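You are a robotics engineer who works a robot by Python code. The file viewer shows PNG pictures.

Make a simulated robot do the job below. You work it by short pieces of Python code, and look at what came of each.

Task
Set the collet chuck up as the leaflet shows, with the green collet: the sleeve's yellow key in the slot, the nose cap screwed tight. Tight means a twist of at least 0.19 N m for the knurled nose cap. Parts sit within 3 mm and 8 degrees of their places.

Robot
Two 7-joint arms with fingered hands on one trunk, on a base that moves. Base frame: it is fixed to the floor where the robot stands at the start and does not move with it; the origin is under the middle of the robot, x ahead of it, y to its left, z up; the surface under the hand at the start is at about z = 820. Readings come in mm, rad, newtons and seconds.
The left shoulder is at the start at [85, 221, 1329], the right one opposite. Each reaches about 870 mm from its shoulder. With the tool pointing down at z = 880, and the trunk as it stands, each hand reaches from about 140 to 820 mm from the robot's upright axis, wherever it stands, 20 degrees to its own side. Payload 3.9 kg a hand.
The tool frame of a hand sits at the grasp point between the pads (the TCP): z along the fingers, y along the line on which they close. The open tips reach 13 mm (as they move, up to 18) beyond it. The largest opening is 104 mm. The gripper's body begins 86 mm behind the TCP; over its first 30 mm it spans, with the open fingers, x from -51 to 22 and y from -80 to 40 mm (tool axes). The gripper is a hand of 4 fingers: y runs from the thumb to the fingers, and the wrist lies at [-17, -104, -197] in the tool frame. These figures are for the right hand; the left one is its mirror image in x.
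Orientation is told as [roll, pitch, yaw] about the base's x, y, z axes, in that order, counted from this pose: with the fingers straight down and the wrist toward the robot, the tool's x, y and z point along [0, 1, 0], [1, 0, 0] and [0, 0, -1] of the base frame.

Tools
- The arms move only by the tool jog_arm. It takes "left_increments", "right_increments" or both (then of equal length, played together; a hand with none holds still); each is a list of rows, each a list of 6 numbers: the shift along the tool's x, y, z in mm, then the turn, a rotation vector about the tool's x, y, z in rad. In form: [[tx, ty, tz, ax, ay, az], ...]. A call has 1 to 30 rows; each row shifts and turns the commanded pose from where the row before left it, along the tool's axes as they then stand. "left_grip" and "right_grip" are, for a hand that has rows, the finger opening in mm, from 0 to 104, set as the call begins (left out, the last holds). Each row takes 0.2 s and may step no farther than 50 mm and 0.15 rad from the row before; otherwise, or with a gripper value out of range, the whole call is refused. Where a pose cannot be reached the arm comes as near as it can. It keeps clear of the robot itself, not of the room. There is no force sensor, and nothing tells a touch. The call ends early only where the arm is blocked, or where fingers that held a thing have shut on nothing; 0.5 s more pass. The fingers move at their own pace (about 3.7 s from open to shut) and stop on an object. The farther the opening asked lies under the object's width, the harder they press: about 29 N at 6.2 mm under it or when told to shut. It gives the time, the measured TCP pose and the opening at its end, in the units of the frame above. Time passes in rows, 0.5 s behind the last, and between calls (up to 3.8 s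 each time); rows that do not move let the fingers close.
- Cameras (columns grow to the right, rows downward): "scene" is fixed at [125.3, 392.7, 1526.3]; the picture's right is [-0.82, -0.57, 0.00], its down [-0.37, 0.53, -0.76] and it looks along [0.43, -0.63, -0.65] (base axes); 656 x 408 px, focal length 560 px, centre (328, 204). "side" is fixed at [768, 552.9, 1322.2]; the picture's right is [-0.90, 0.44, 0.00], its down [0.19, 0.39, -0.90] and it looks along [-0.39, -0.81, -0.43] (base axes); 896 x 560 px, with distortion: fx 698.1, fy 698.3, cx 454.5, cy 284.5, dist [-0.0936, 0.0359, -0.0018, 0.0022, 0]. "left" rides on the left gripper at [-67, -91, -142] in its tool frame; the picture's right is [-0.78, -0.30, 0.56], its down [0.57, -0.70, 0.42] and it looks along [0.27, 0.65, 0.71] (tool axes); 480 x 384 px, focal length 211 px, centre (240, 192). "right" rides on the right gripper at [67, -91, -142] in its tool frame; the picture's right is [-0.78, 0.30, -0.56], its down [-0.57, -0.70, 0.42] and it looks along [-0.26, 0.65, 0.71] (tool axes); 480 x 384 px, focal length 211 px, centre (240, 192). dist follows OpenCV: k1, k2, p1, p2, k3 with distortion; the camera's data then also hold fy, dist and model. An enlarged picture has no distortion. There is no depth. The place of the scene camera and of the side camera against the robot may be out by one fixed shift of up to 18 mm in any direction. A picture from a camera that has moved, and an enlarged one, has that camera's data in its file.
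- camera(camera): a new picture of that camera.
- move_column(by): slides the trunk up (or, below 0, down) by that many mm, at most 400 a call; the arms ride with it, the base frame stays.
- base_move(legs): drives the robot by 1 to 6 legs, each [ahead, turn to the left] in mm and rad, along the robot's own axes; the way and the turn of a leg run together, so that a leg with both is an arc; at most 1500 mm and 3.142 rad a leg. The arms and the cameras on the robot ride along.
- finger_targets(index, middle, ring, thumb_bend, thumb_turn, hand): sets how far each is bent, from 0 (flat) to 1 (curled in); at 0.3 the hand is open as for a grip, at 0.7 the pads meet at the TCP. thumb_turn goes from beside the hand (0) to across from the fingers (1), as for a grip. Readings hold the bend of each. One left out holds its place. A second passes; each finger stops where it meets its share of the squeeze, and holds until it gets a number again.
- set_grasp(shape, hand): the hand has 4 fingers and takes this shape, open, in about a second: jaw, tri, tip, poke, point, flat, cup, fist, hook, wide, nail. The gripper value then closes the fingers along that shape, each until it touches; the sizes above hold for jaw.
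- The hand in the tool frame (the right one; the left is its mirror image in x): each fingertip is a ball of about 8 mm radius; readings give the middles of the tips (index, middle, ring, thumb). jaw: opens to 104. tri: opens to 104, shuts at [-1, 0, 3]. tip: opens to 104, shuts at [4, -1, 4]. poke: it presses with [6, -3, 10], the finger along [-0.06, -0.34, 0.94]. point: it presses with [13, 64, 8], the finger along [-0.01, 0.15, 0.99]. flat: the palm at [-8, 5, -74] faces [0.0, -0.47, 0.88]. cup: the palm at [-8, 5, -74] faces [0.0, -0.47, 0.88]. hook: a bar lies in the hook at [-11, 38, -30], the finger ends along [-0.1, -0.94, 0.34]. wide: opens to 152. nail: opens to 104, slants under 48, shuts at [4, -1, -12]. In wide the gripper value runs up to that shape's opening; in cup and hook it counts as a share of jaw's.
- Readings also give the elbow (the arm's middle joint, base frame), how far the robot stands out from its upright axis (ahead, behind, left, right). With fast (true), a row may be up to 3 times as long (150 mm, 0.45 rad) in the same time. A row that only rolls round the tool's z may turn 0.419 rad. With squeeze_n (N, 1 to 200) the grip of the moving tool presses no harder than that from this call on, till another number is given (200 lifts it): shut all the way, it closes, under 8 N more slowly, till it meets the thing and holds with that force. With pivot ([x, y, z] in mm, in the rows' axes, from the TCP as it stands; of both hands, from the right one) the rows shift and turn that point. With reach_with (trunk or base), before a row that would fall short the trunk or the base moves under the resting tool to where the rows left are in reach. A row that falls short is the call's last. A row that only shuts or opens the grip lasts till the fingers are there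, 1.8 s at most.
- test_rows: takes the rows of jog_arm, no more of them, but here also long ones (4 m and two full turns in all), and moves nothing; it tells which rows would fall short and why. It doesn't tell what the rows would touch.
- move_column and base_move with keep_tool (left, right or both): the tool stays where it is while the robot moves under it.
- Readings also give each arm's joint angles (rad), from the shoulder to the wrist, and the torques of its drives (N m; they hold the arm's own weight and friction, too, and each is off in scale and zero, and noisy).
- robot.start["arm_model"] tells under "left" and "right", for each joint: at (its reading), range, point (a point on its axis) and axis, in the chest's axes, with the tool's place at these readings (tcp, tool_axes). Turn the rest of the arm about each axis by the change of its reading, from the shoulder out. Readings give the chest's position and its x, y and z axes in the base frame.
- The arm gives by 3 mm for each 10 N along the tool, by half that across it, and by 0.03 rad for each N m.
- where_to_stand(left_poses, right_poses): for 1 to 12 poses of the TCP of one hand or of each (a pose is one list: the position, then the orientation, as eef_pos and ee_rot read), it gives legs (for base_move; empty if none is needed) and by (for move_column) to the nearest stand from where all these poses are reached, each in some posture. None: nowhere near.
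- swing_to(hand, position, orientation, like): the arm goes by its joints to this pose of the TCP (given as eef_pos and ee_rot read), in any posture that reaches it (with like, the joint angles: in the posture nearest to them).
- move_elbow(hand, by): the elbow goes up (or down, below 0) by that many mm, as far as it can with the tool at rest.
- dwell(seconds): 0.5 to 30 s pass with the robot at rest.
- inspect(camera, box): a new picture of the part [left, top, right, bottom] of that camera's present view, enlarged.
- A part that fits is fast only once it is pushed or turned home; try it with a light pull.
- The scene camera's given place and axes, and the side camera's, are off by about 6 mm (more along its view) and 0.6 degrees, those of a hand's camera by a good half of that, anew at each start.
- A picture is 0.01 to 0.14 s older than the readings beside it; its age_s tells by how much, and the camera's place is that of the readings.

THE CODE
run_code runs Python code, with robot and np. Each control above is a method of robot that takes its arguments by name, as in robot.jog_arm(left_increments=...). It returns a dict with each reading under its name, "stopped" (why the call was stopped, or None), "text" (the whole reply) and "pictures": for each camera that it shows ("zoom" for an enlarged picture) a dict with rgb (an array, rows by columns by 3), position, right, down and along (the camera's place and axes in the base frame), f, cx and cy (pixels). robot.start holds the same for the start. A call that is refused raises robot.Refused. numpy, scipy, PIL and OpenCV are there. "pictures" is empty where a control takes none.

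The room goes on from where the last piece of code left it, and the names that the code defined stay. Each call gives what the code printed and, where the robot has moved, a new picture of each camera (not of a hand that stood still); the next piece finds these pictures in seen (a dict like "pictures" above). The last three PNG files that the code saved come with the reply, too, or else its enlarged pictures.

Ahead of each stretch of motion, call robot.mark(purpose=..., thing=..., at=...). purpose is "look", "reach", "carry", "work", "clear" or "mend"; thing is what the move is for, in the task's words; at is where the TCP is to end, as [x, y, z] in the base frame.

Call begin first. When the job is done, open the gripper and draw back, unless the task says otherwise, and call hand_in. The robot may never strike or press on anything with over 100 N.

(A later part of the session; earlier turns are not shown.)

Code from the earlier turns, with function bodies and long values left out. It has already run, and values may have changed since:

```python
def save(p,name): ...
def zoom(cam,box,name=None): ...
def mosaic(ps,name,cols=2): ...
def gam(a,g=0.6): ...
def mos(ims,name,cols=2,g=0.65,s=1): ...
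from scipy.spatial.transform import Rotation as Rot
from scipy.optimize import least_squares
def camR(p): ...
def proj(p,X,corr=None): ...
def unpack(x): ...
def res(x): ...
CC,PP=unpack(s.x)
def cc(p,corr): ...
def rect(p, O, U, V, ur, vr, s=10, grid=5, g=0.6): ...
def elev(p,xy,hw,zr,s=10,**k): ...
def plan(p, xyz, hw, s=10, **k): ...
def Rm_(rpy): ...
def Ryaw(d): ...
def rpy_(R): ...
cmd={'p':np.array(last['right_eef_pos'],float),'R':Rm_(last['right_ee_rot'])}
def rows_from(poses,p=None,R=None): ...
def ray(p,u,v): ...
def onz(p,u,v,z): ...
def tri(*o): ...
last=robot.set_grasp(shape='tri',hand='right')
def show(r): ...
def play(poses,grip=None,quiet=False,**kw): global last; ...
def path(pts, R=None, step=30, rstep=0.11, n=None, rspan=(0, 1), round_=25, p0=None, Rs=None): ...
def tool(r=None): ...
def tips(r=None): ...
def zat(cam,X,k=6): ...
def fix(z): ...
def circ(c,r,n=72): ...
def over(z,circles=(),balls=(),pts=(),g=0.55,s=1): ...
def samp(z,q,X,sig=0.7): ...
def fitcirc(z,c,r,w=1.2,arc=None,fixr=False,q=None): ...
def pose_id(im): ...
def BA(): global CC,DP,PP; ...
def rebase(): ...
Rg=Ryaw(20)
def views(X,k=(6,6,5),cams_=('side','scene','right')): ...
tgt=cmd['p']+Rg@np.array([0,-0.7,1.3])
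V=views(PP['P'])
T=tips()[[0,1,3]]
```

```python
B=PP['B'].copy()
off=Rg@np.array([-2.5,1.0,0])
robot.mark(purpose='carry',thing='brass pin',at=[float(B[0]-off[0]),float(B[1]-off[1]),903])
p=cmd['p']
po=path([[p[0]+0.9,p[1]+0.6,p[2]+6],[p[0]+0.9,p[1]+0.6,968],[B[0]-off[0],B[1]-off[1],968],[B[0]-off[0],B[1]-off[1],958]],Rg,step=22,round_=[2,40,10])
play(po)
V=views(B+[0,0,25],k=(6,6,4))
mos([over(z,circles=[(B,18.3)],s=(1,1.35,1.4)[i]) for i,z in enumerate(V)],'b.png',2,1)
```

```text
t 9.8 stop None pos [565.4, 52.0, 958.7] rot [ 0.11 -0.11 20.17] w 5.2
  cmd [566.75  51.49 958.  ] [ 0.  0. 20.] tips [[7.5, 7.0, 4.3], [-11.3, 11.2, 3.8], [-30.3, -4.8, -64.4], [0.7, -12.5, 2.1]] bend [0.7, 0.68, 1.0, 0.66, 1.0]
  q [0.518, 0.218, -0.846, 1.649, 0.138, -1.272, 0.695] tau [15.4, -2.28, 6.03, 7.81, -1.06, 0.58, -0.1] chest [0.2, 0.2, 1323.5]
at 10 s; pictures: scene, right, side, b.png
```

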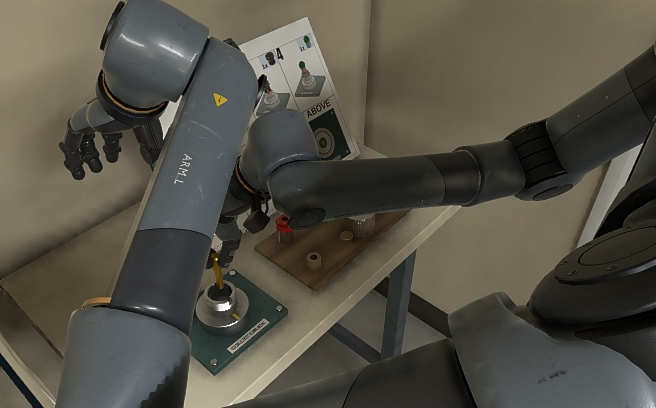

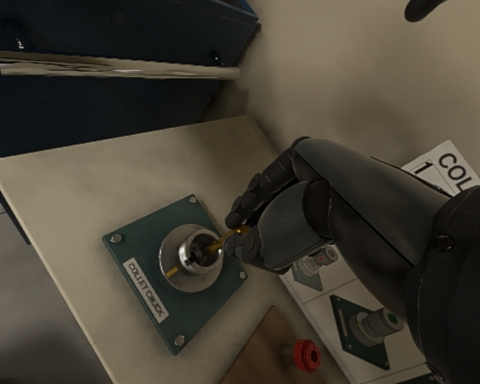

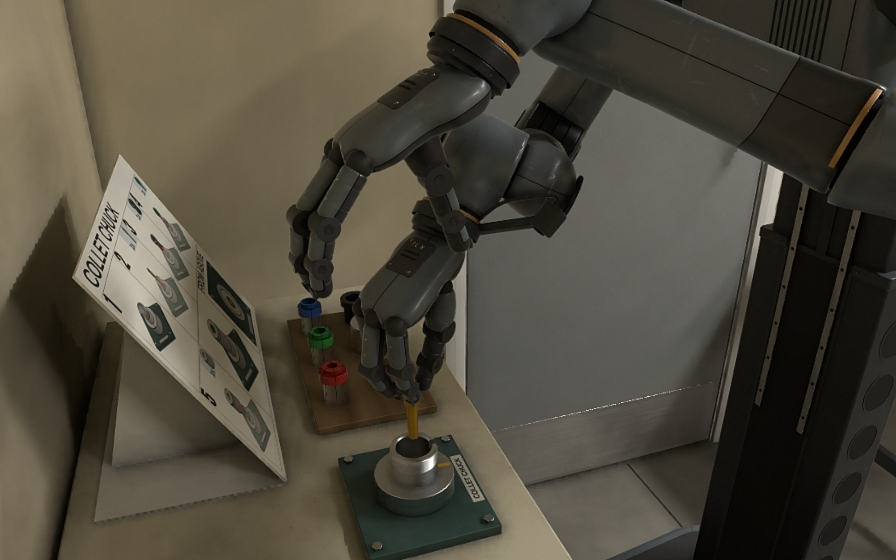

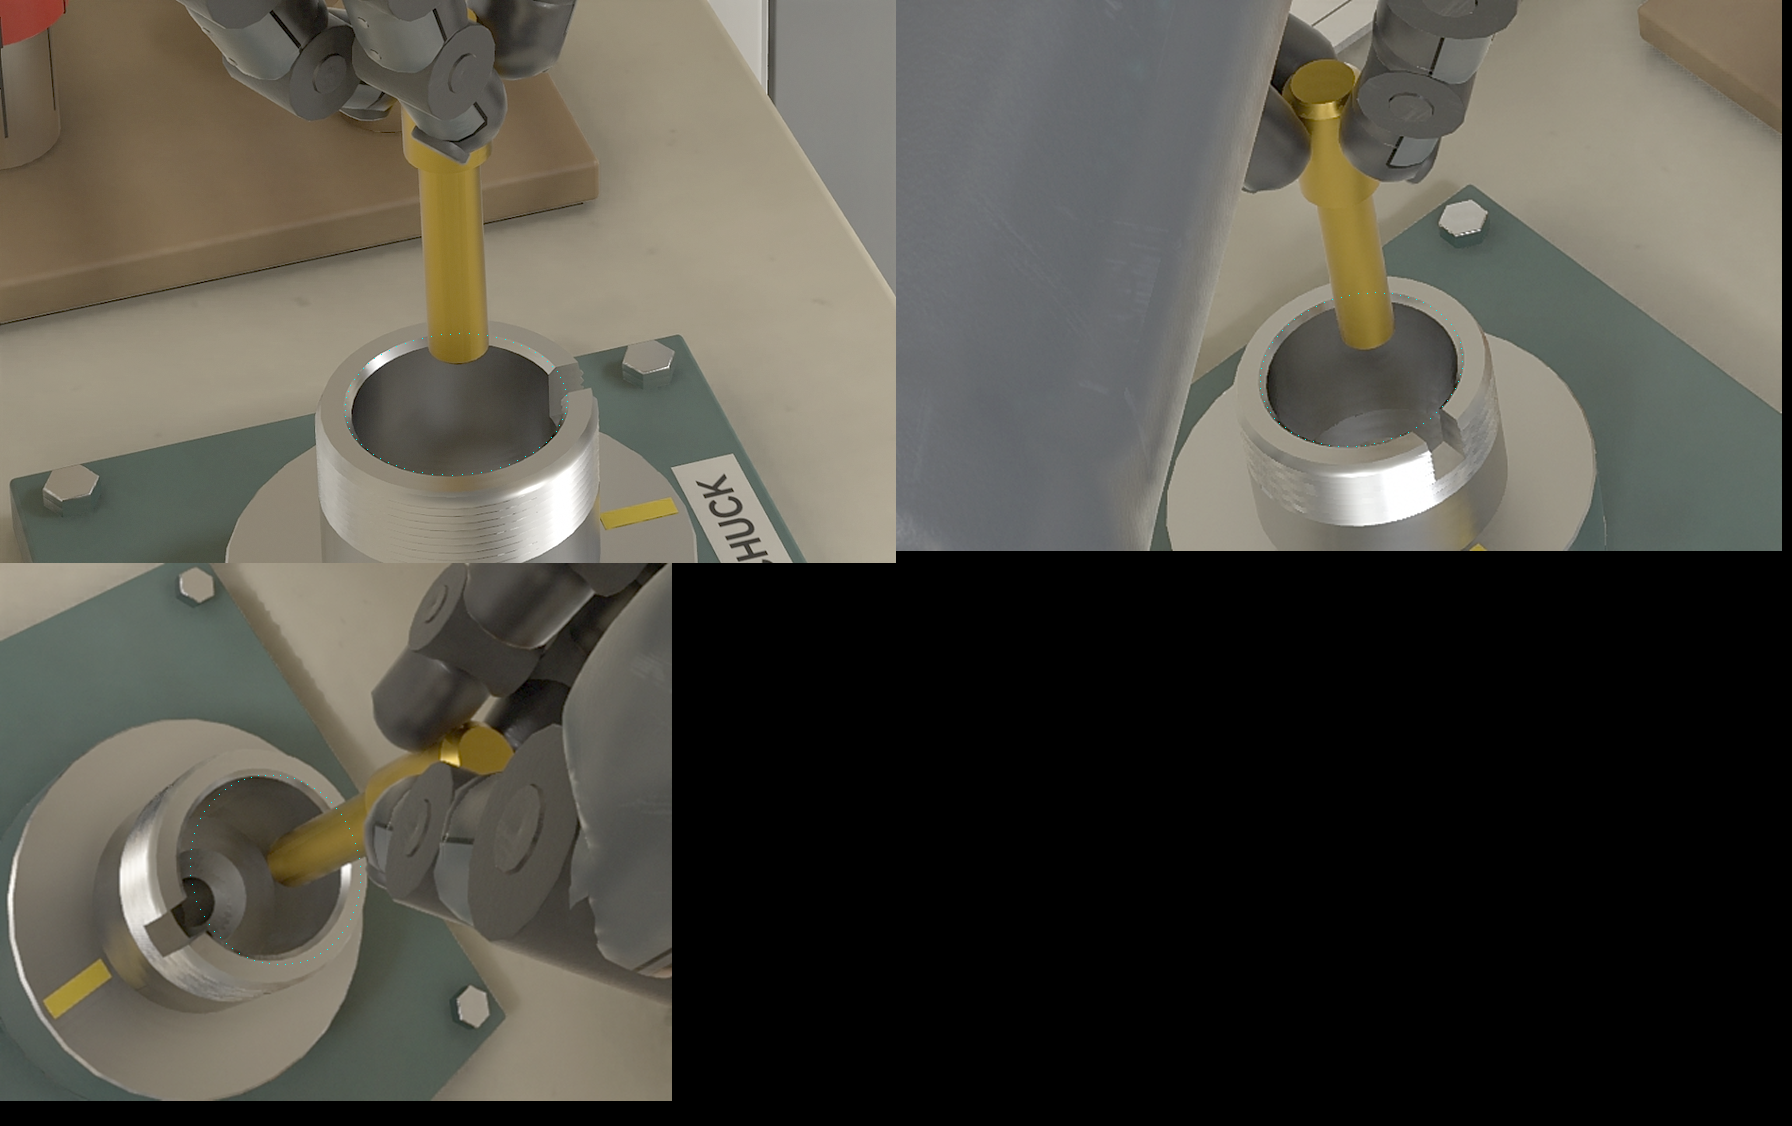

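```python
def silplane(z,xy,r,zr,w=3,verbose=True):
    q=fix(z); d=np.array(xy[:2])-q['position'][:2]; d/=np.linalg.norm(d); U=np.array([d[1],-d[0],0])
    zs=np.linspace(zr[0],zr[1],40); ds=np.linspace(-w,w,121); L=[]; zm=np.mean(zr); ns=[]
    for sg in(-1,1):
        X=np.array([xy[0],xy[1],0])+zs[:,None,None]*np.array([0,0,1.])+(sg*r+ds)[None,:,None]*U
        G=np.linalg.norm(np.gradient(samp(z,q,X),axis=1),axis=2); u=sg*r+ds[G.argmax(1)]
        s=least_squares(lambda x:x[0]+x[1]*(zs-zm)-u,[np.median(u),0],loss='cauchy',f_scale=0.1); L.append(np.r_[s.x,np.median(abs(s.fun))])
        A=np.array([xy[0],xy[1],zm])+s.x[0]*U; n=np.cross(A-q['position'],s.x[1]*U+[0,0,1]); ns.append(n/np.linalg.norm(n))
    if verbose: print(z['cam'],'edges',L[0],L[1],'mid %.2f slope %.2f deg'%((L[0][0]+L[1][0])/2,np.degrees((L[0][1]+L[1][1])/2)))
    n=ns[0]+ns[1]; n/=np.linalg.norm(n); return n,n@q['position']
def axis_at(pl,z):
    A=np.array([n[:2] for n,d in pl]); b=np.array([d-n[2]*z for n,d in pl]); return np.r_[np.linalg.lstsq(A,b,rcond=None)[0],z]
pl=[silplane(z,B,5,(904,930)) for z in V[:2]]
for zz in(898,930,962): print(axis_at(pl,zz)-B)
mos([elev(z,B,25,(880,970),9) for z in V],'a.png',3,1)
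```

```text
s edges [-4.48 -0.02  0.06] [ 5.39 -0.01  0.05] mid 0.46 slope -1.09 deg
c edges [-2.53  0.01  0.07] [7.23 0.   0.07] mid 2.35 slope 0.27 deg
[-1.52 -1.67  9.18]
[-1.08 -2.23 41.18]
[-0.64 -2.79 73.18]
at 10 s; pictures: a.png
```

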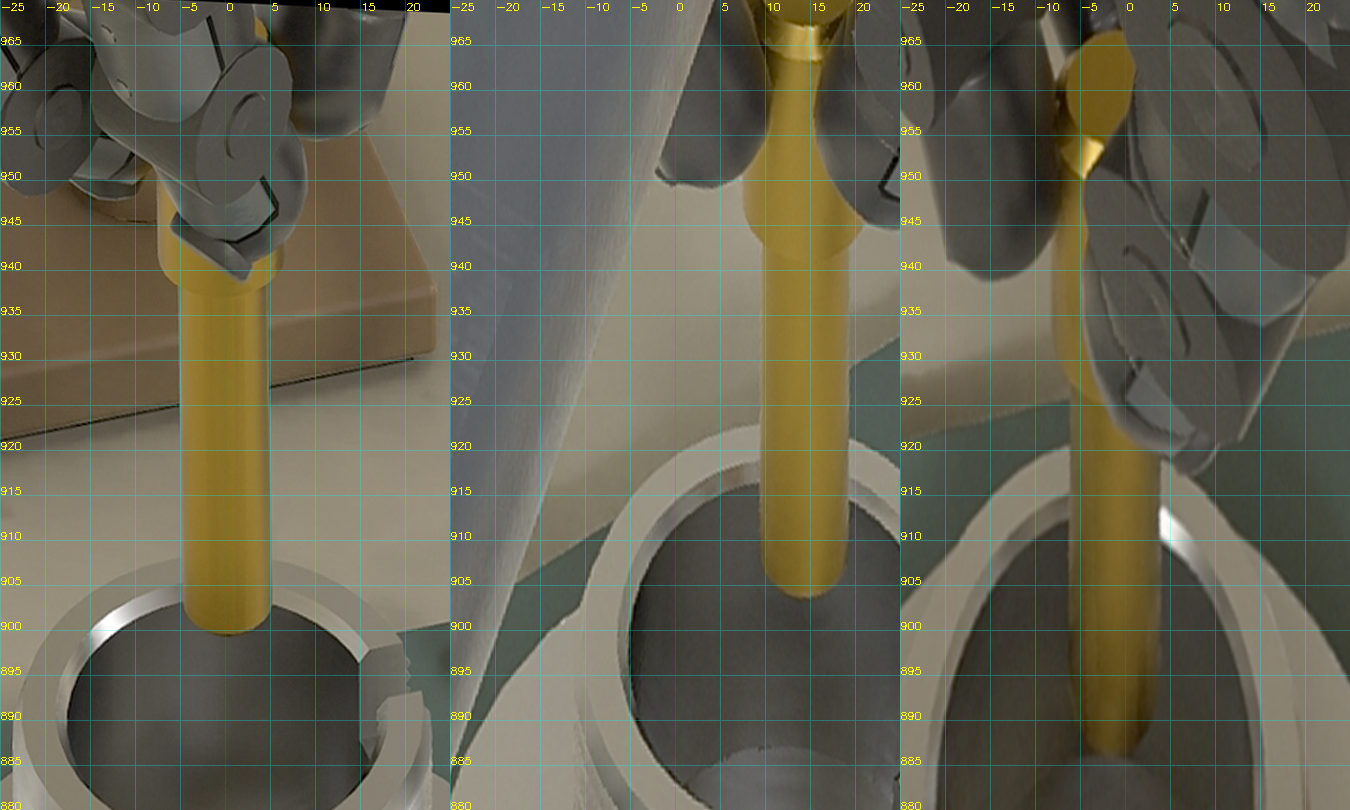

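```python
def aligned(bot,top,goal,dyaw=0,gain=1):
    # new tool pose which makes bot->top upright and puts bot at goal
    a=(top-bot)/np.linalg.norm(top-bot); w=np.cross(a,[0,0,1.])*gain
    D=Rot.from_rotvec([0,0,np.radians(dyaw)]).as_matrix()@Rot.from_rotvec(w).as_matrix()
    return np.array(goal,float)+D@(cmd['p']-bot),D@cmd['R']
p1,R1=aligned(axis_at(pl,900),axis_at(pl,960),[B[0],B[1],863])
play(path([p1],R1,step=10))
V=views(B+[0,0,15],k=(6,6,4))
mos([elev(fix(z),B,25,(860,940),9) for z in V[:2]]+[over(V[2],s=1.4)],'a.png',3,1)
pl=[silplane(z,B,5,(880,896)) for z in V[:2]]
for zz in(863,890,920): print(axis_at(pl,zz)-B)
```

```text
t 11.2 stop None pos [567.8, 54.2, 920.7] rot [-1.49 -0.46 20.34] w 5.2
  cmd [567.45  54.21 920.92] [-1.21 -0.4  20.  ] tips [[7.5, 7.0, 4.3], [-11.3, 11.2, 3.8], [-30.3, -4.8, -64.4], [0.7, -12.5, 2.1]] bend [0.7, 0.68, 1.0, 0.66, 1.0]
  q [0.499, 0.201, -0.89, 1.555, 0.079, -1.185, 0.717] tau [16.34, -2.74, 6.02, 7.81, -1.01, 0.45, -0.11] chest [0.3, 0.1, 1323.5]
s edges [-4.31  0.01  0.09] [5.37 0.02 0.02] mid 0.53 slope 1.05 deg
c edges [-5.3  -0.01  0.06] [ 4.64 -0.01  0.04] mid -0.33 slope -0.57 deg
[ -0.02   0.12 -25.82]
[-0.32  0.7   1.18]
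[-0.65  1.34 31.18]
at 11 s; pictures: scene, right, side
```

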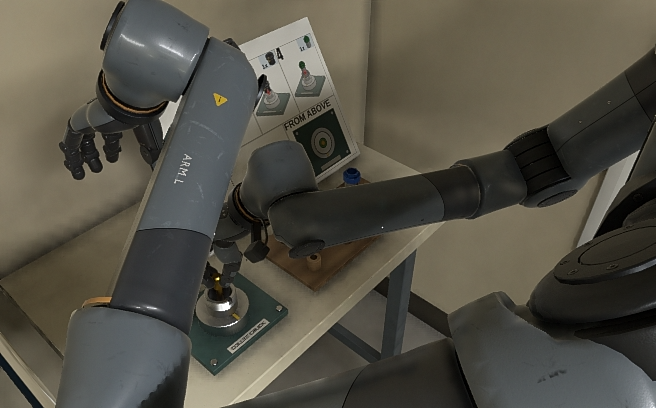

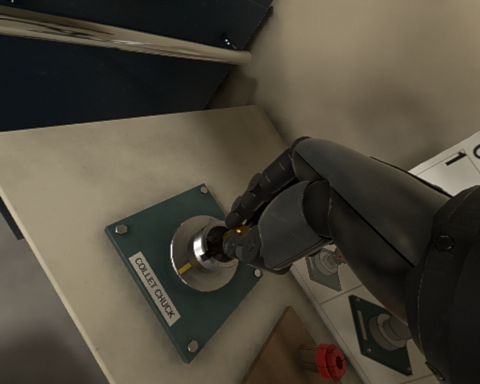

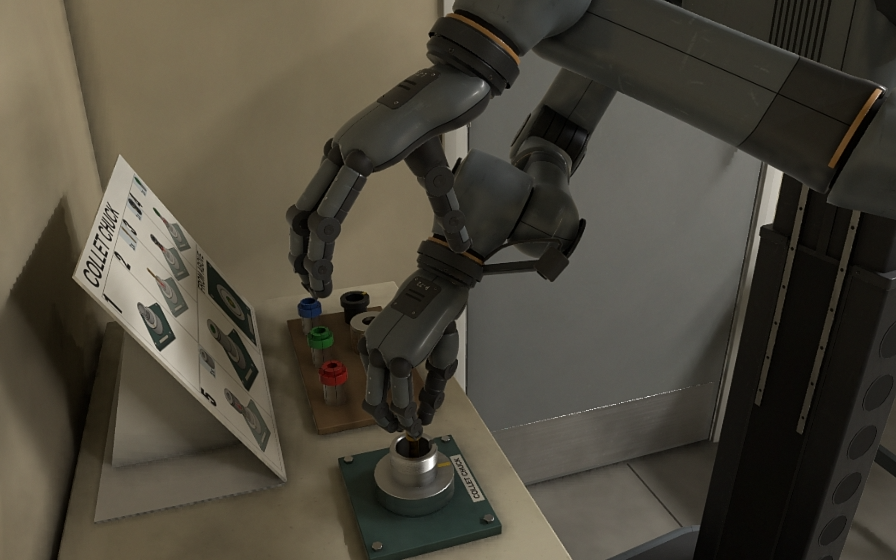

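```python
import itertools
_n=itertools.count()
def out(ims,cols=3): mos(ims,'o%03d.png'%next(_n),cols,1)
out([elev(fix(z),B,25,(860,940),9) for z in V[:2]]+[over(V[2],s=1.2)])
```

```text
at 11 s; pictures: o000.png
```

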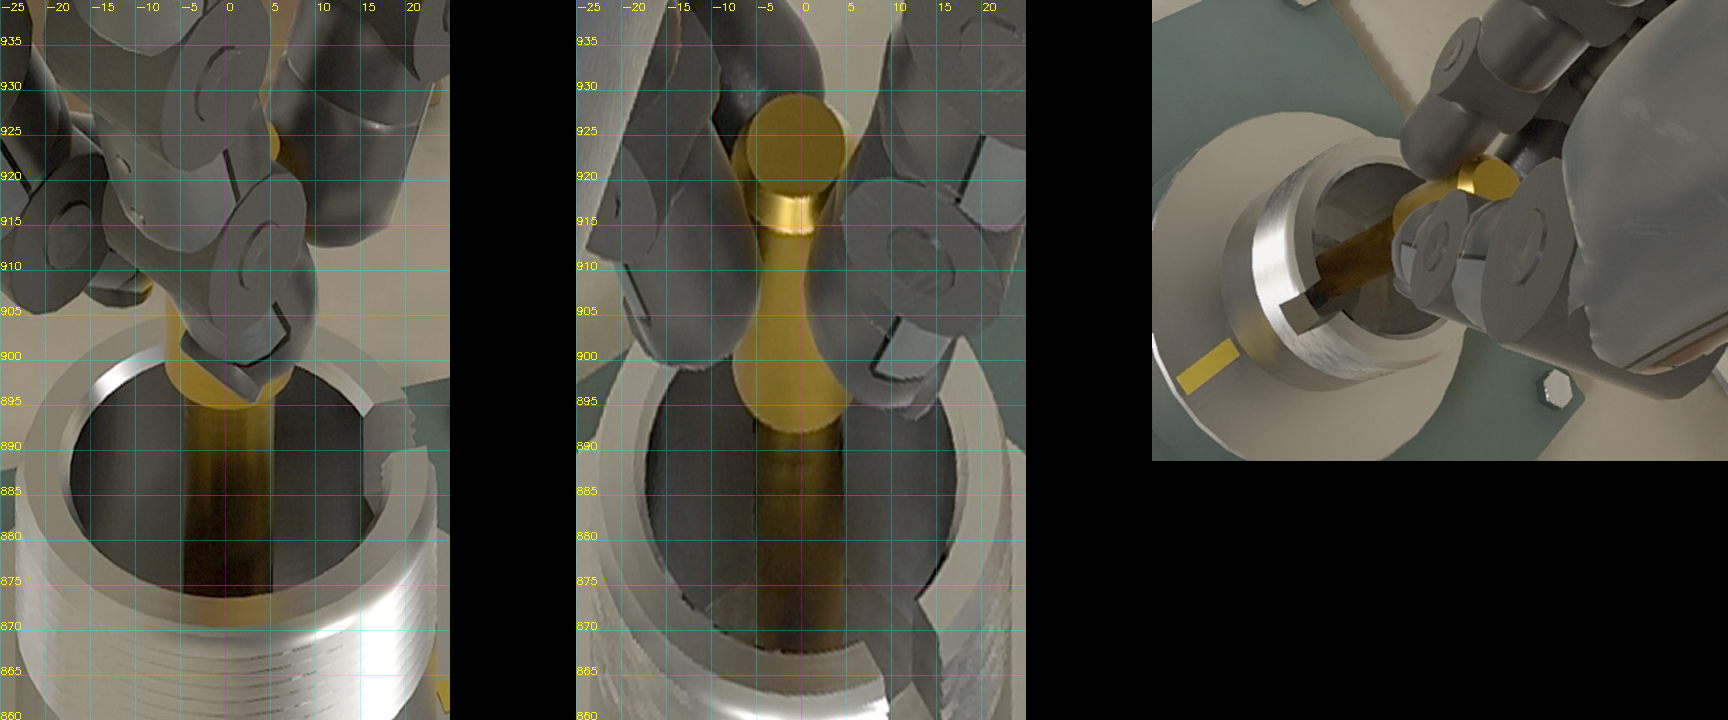

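```python
play(path([cmd['p']+[0.2,-0.5,-17.5]],step=5))
V=views(B+[0,0,15],k=(6,6,4))
out([elev(fix(z),B,30,(860,940),9) for z in V[:2]]+[over(V[2],s=1.2)])
```

```text
t 12.5 stop None pos [566.9, 53.8, 903.4] rot [-1.43 -0.4  20.17] w 5.2
  cmd [567.65  53.71 903.42] [-1.21 -0.4  20.  ] tips [[7.5, 7.0, 4.3], [-11.3, 11.2, 3.8], [-30.3, -4.8, -64.4], [0.7, -12.5, 2.1]] bend [0.7, 0.68, 1.0, 0.66, 1.0]
  q [0.51, 0.22, -0.93, 1.517, 0.086, -1.136, 0.757] tau [15.36, -3.61, 6.18, 7.68, -1.05, 0.54, -0.11] chest [0.4, 0.1, 1323.3]
at 13 s; pictures: scene, right, side, o001.png
```

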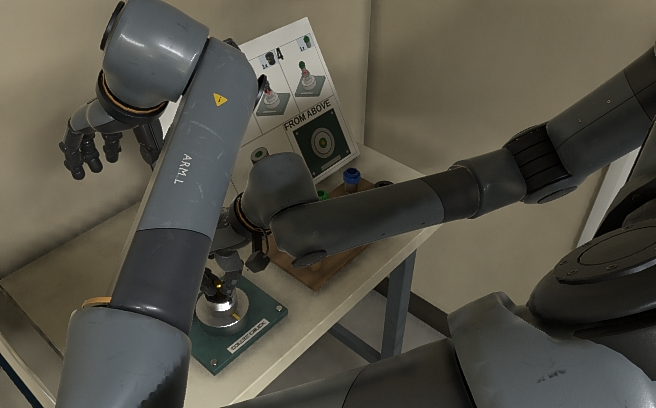

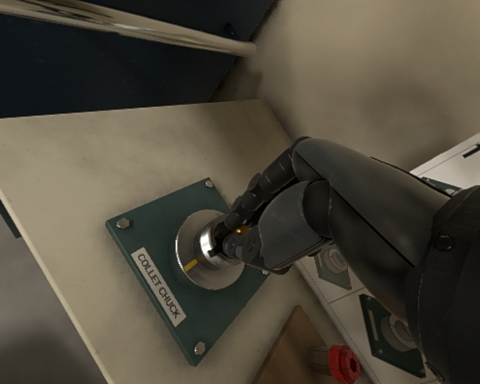

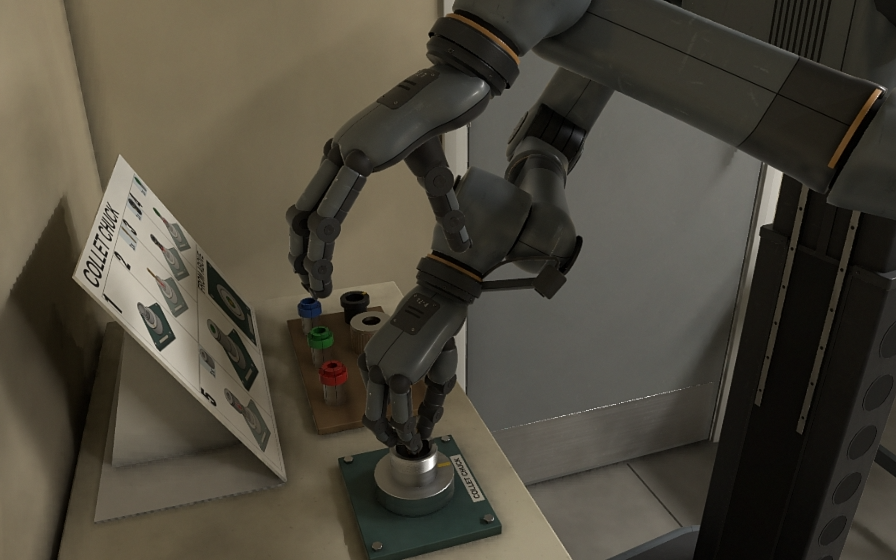

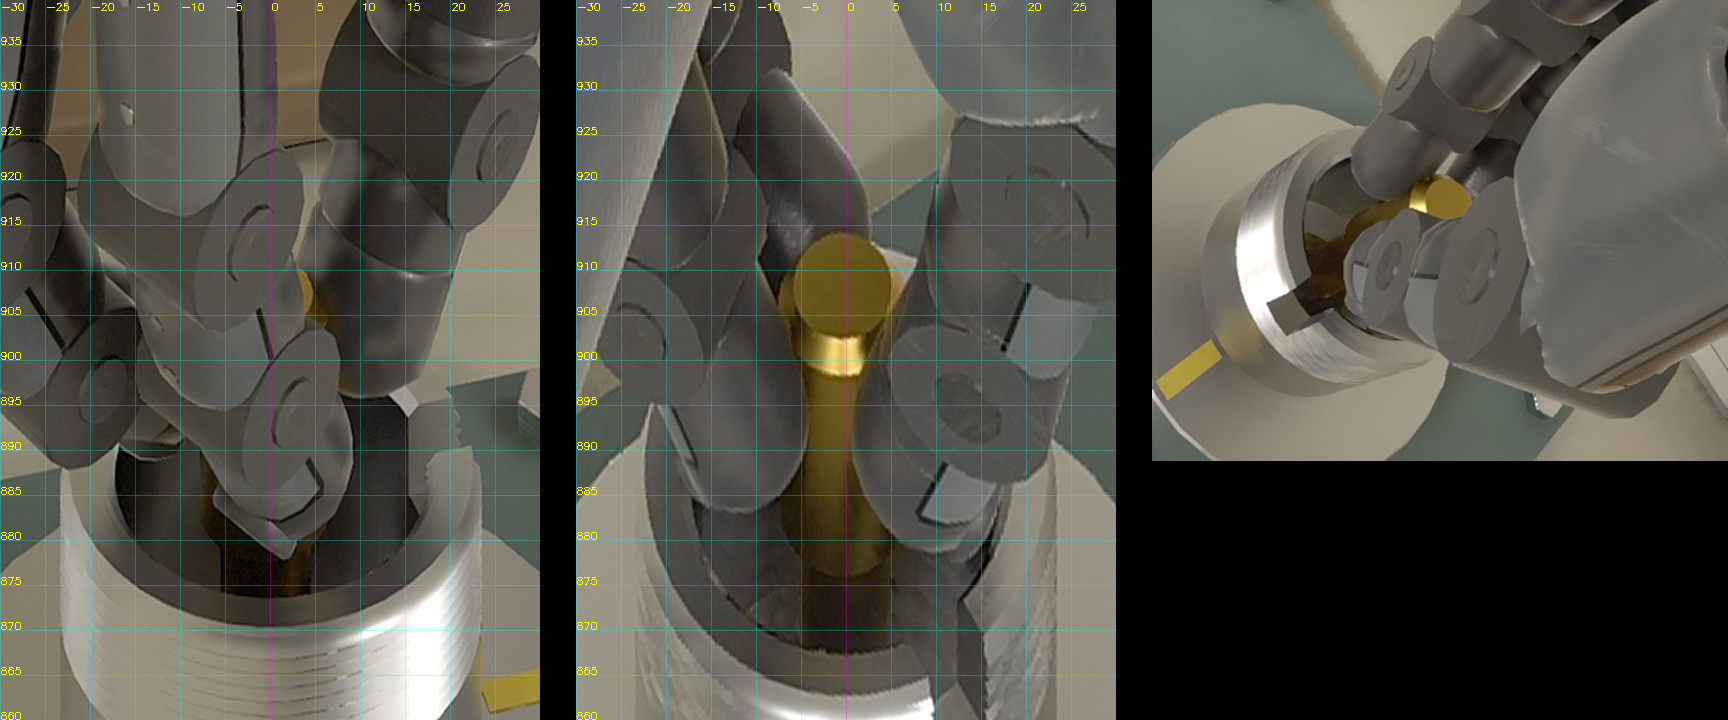

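```python
robot.mark(purpose='clear',thing='brass pin',at=[float(v) for v in cmd['p']+[0,0,1]])
play([(cmd['p']+[0,0,0.25*k],cmd['R']) for k in (1,2,3,4)],grip=26)
V=views(B+[0,0,15],k=(6,6,4))
out([elev(fix(z),B,30,(860,940),9) for z in V[:2]]+[over(V[2],s=1.2)])
```

```text
t 14.8 stop None pos [566.4, 53.7, 905.2] rot [-1.43 -0.4  20.17] w 25.9
  cmd [567.65  53.71 904.42] [-1.21 -0.4  20.  ] tips [[8.5, 21.1, 3.8], [-10.8, 20.8, 4.5], [-30.2, -7.4, -53.9], [1.0, -21.1, 2.2]] bend [0.6, 0.6, 0.95, 0.6, 1.0]
  q [0.508, 0.222, -0.929, 1.522, 0.084, -1.138, 0.756] tau [16.25, -3.79, 5.82, 7.38, -0.95, 0.46, -0.08] chest [0.2, -0.0, 1323.3]
at 15 s; pictures: scene, right, side, o002.png
```

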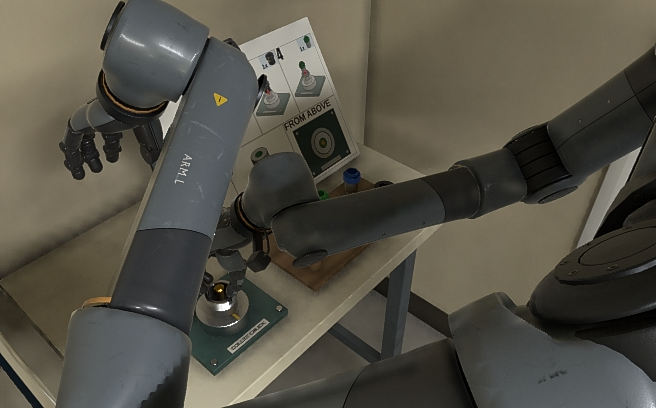

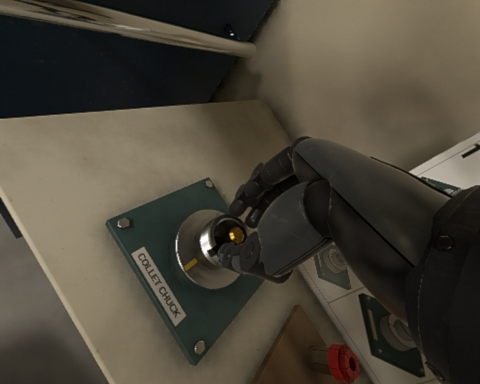

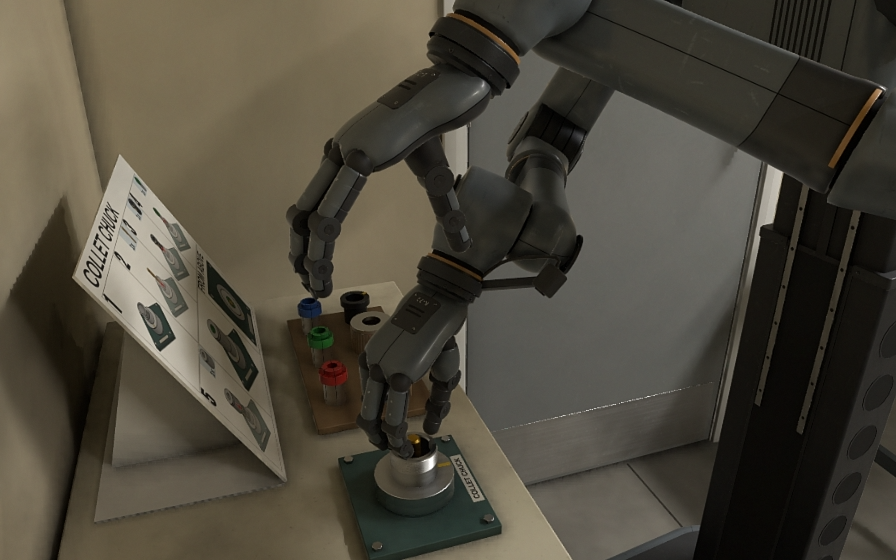

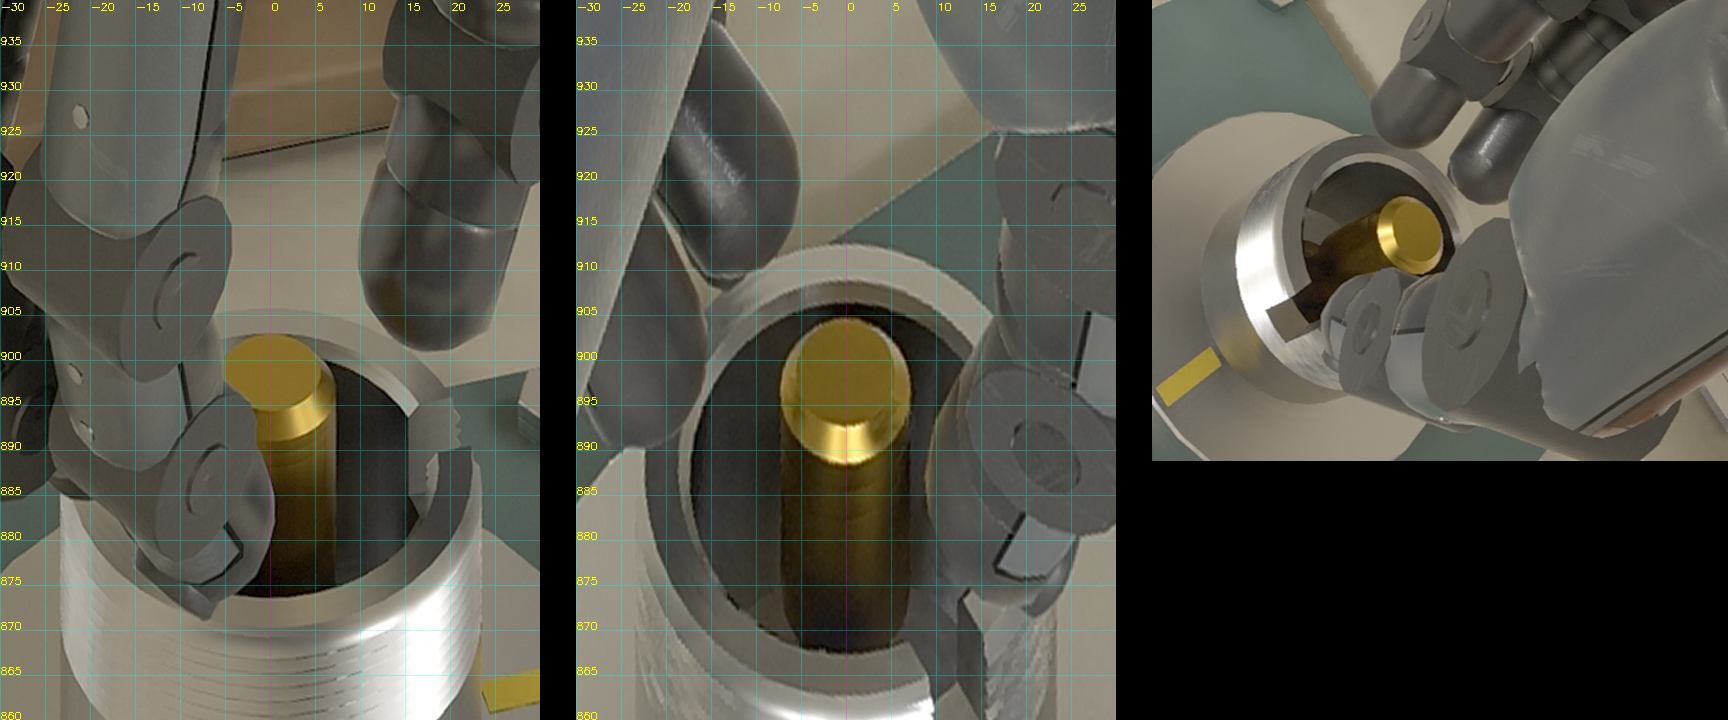

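```python
Sv=PP['S']; Rs_=Ryaw(47)
g=np.array([Sv[0],Sv[1],870.3])-Rs_@np.array([-1,0.3,0])
robot.mark(purpose='reach',thing='sleeve',at=[float(v) for v in g])
p=cmd['p']
play(path([[p[0],p[1],950],[g[0],g[1],945],[g[0],g[1],888]],Rs_,step=38,round_=[30,40],rspan=(0.06,0.88)),grip=58)
V=views(Sv+[0,0,8],k=(6,6,4)); T=tips()[[0,1,3]]
out([over(z,balls=T,circles=[(Sv,14.3)],s=(1,1.35,1.4)[i]) for i,z in enumerate(V)]+[over(zat('left',B),s=1.4)],2)
```

```text
t 18.6 stop None pos [504.3, -321.4, 888.2] rot [-0.23 -0.11 47.33] w 55.6
  cmd [ 502.2  -321.95  888.  ] [ 0.  0. 47.] tips [[9.9, 36.4, 2.7], [-11.3, 37.0, 3.8], [-30.2, -7.4, -53.9], [0.4, -37.1, 2.9]] bend [0.48, 0.48, 0.95, 0.51, 1.0]
  q [0.063, 1.084, -0.415, 1.817, 1.328, -0.806, -0.546] tau [10.87, 12.39, 10.13, 4.58, -0.51, 0.54, -0.04] chest [0.2, -0.1, 1323.9]
at 19 s; pictures: scene, right, side, o003.png
```

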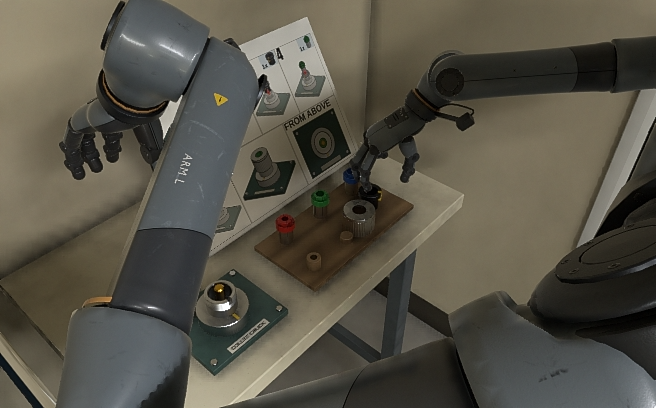

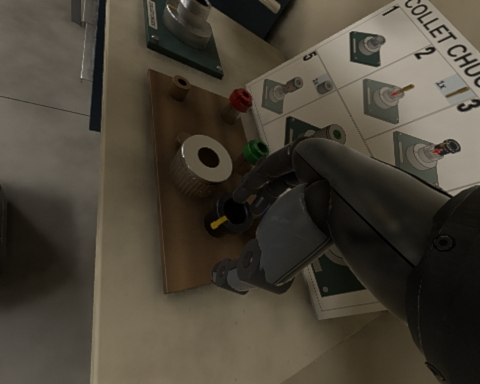

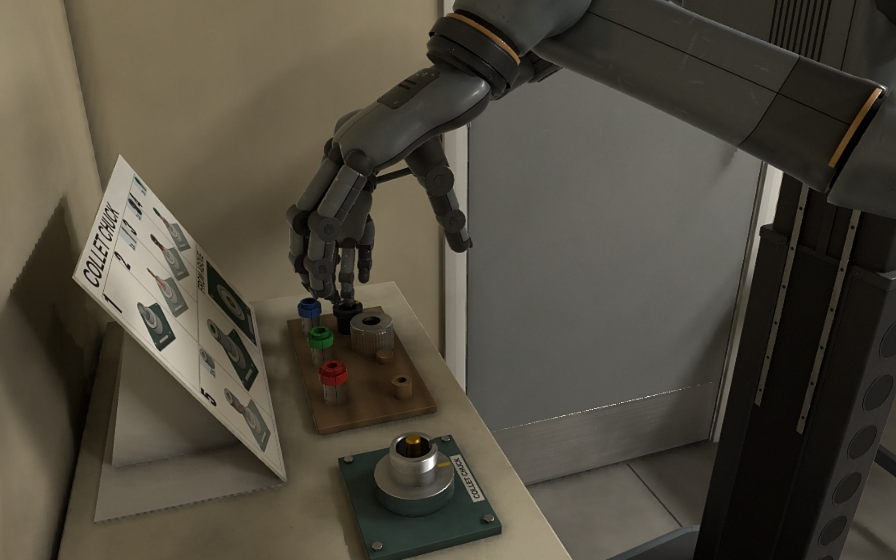

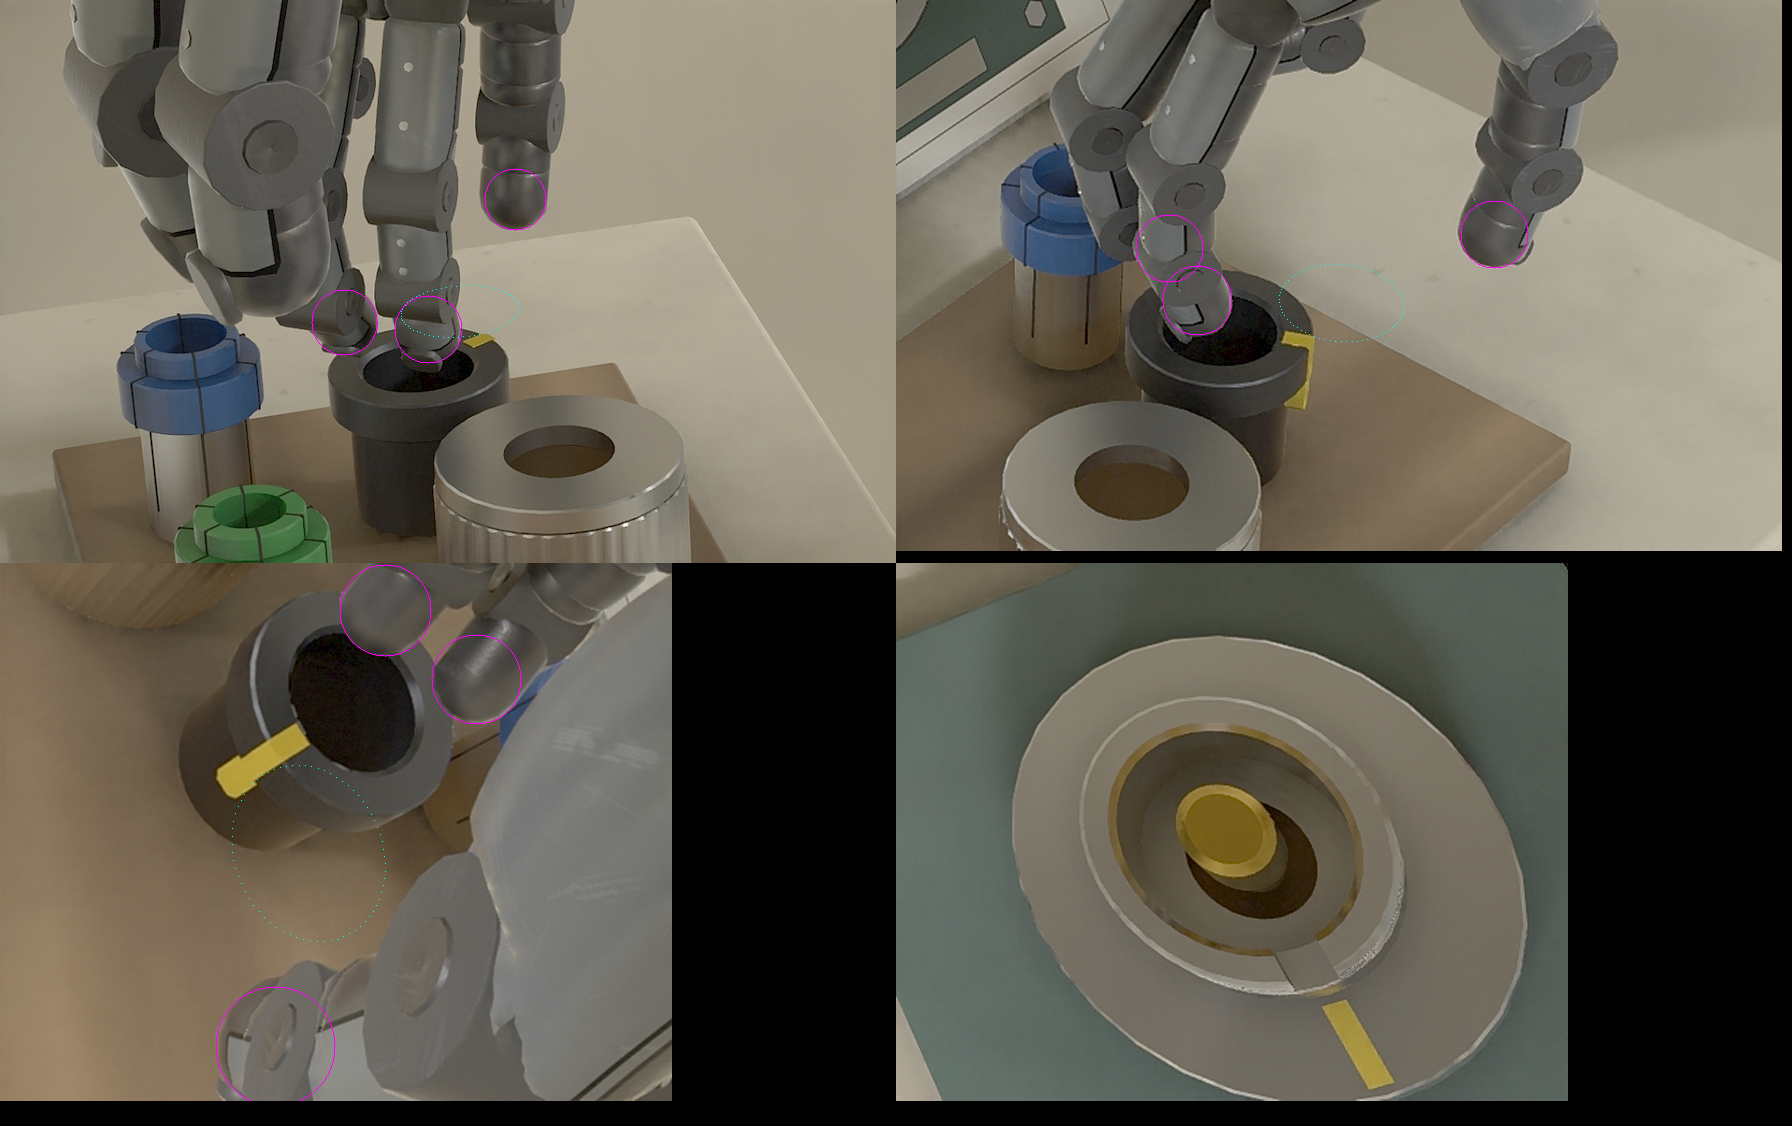

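```python
S2=onz(fix(V[2]),357/1.4,(700-563)/1.4,Sv[2]); print(S2)
for z in V:
    print(z['cam'],fitcirc(z,S2,14.3,w=2.0))
for n,r in [('C',12.5),('G',7.85),('U',9.3),('R',5.9)]:
    for c in('side','scene'):
        f=fitcirc(zat(c,PP[n]),PP[n],r); print(n,c,f[0]-PP[n],np.round(f[1:],2))
out([plan(fix(z),S2,30,9,g=0.5) for z in V])
print(last['text'])
```

```text
[ 521.57 -298.56  870.93]
s (array([ 521.42, -299.34,  870.93]), np.float64(14.35037687960882), np.float64(0.09944759928792557), np.float64(0.825))
c (array([ 521.52, -299.04,  870.93]), np.float64(14.322319068249287), np.float64(0.1589477125695158), np.float64(0.8416666666666667))
r (array([ 521.  , -298.74,  870.93]), np.float64(13.031180818208849), np.float64(0.12382191647893492), np.float64(0.9416666666666667))
C side [ 0.03 -0.16  0.  ] [12.62  0.05  1.  ]
C scene [ 0.   -0.04  0.  ] [12.64  0.06  1.  ]
G side [0.02 0.1  0.  ] [7.94 0.07 1.  ]
G scene [-0.02  0.01  0.  ] [7.94 0.06 0.99]
U side [-0.09  0.05  0.  ] [9.44 0.09 1.  ]
U scene [-0.33 -0.06  0.  ] [9.71 0.14 0.89]
R side [0.04 0.05 0.  ] [6.   0.06 1.  ]
R scene [-0.03 -0.04  0.  ] [6.   0.06 0.99]
t: 18.6
left_eef_pos: [608.0, 110.3, 1122.0]
left_ee_rot: [0.0, -0.001, 0.0]
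left_grip_width: 103.8
left_shape: jaw
left_bend: [0.3, 0.3, 0.3, 0.3, 0.98]
left_fingertips: [[-12.4, 58.9, 3.2], [11.7, 59.8, 4.6], [34.5, 60.4, 0.8], [0.3, -59.9, 1.7]]
left_joint angles: [0.796, 0.77, -0.749, 1.976, 0.592, -1.546, 1.035]
left_joint torques: [16.93, 3.95, 7.82, 3.09, -1.14, 0.45, -0.01]
left_elbow: [291.4, 378.5, 1201.0]
right_eef_pos: [504.3, -321.4, 888.2]
right_ee_rot: [-0.004, -0.002, 0.826]
right_grip_width: 55.6
right_shape: tri
right_bend: [0.48, 0.48, 0.95, 0.51, 1.0]
right_fingertips: [[9.9, 36.4, 2.7], [-11.3, 37.0, 3.8], [-30.2, -7.4, -53.9], [0.4, -37.1, 2.9]]
right_joint angles: [0.063, 1.084, -0.415, 1.817, 1.328, -0.806, -0.546]
right_joint torques: [10.87, 12.39, 10.13, 4.58, -0.51, 0.54, -0.04]
right_elbow: [110.2, -471.6, 1178.8]
right joints allow a turn about the tool's z of: [4.189, -2.967]
trunk travel left (down, up): [-776.0, 164.0]
robot x, y, heading: [0.9, -0.1, 0.0]
stands out: [685.0, 235.0, 454.0, 550.0]
chest position: [0.2, -0.1, 1323.9]
chest axes: [[1.0, 0.0, -0.0002], [0.0, 1.0, 0.0001], [0.0002, -0.0001, 1.0]]
at 19 s; pictures: o004.png
```

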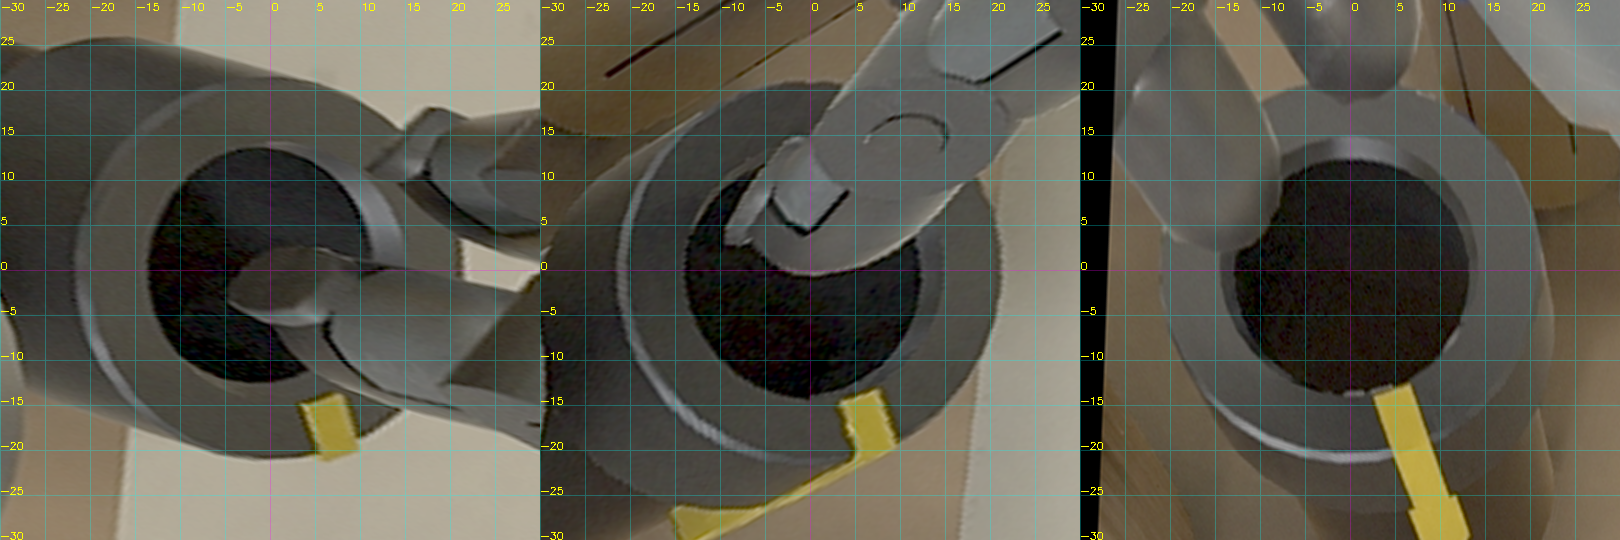

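```python
Sv=np.array([521.45,-299.1,870.9]); Rs_=Ryaw(40)
g=np.array([Sv[0],Sv[1],870.2])-Rs_@np.array([-1,0.3,0])
robot.mark(purpose='reach',thing='sleeve',at=[float(v) for v in g])
gc=g-[1.3,0.4,0]
play(path([[gc[0],gc[1],888],gc],Rs_,step=12,round_=8,rspan=(0,0.65)))
V=views(Sv+[0,0,0],k=(6,6,4)); T=tips()[[0,1,3]]
out([over(z,balls=T,circles=[(Sv,14.3)],s=(1,1.35,1.4)[i]) for i,z in enumerate(V)],2)
f=fitcirc(V[2],Sv,14.3,w=1.5); print(f,'in tool',(f[0]-tool()[0])@tool()[1],(Sv-tool()[0])@tool()[1])
```

```text
t 19.9 stop None pos [520.8, -298.8, 871.0] rot [ 0.11 -0.29 40.16] w 55.6
  cmd [ 519.28 -298.93  870.2 ] [ 0.  0. 40.] tips [[9.9, 36.4, 2.7], [-11.3, 37.0, 3.8], [-30.2, -7.4, -53.9], [0.4, -37.1, 2.9]] bend [0.48, 0.48, 0.95, 0.51, 1.0]
  q [0.093, 0.991, -0.478, 1.791, 1.115, -0.761, -0.321] tau [10.87, 11.26, 9.73, 5.45, -0.59, 0.63, -0.1] chest [0.2, -0.3, 1323.9]
(array([ 521.03, -298.26,  870.9 ]), np.float64(14.206406275803827), np.float64(0.1897444551076557), np.float64(0.7083333333333334)) in tool [0.27 0.53 0.1 ] [-0.65  0.3   0.1 ]
at 20 s; pictures: scene, right, side, o005.png
```

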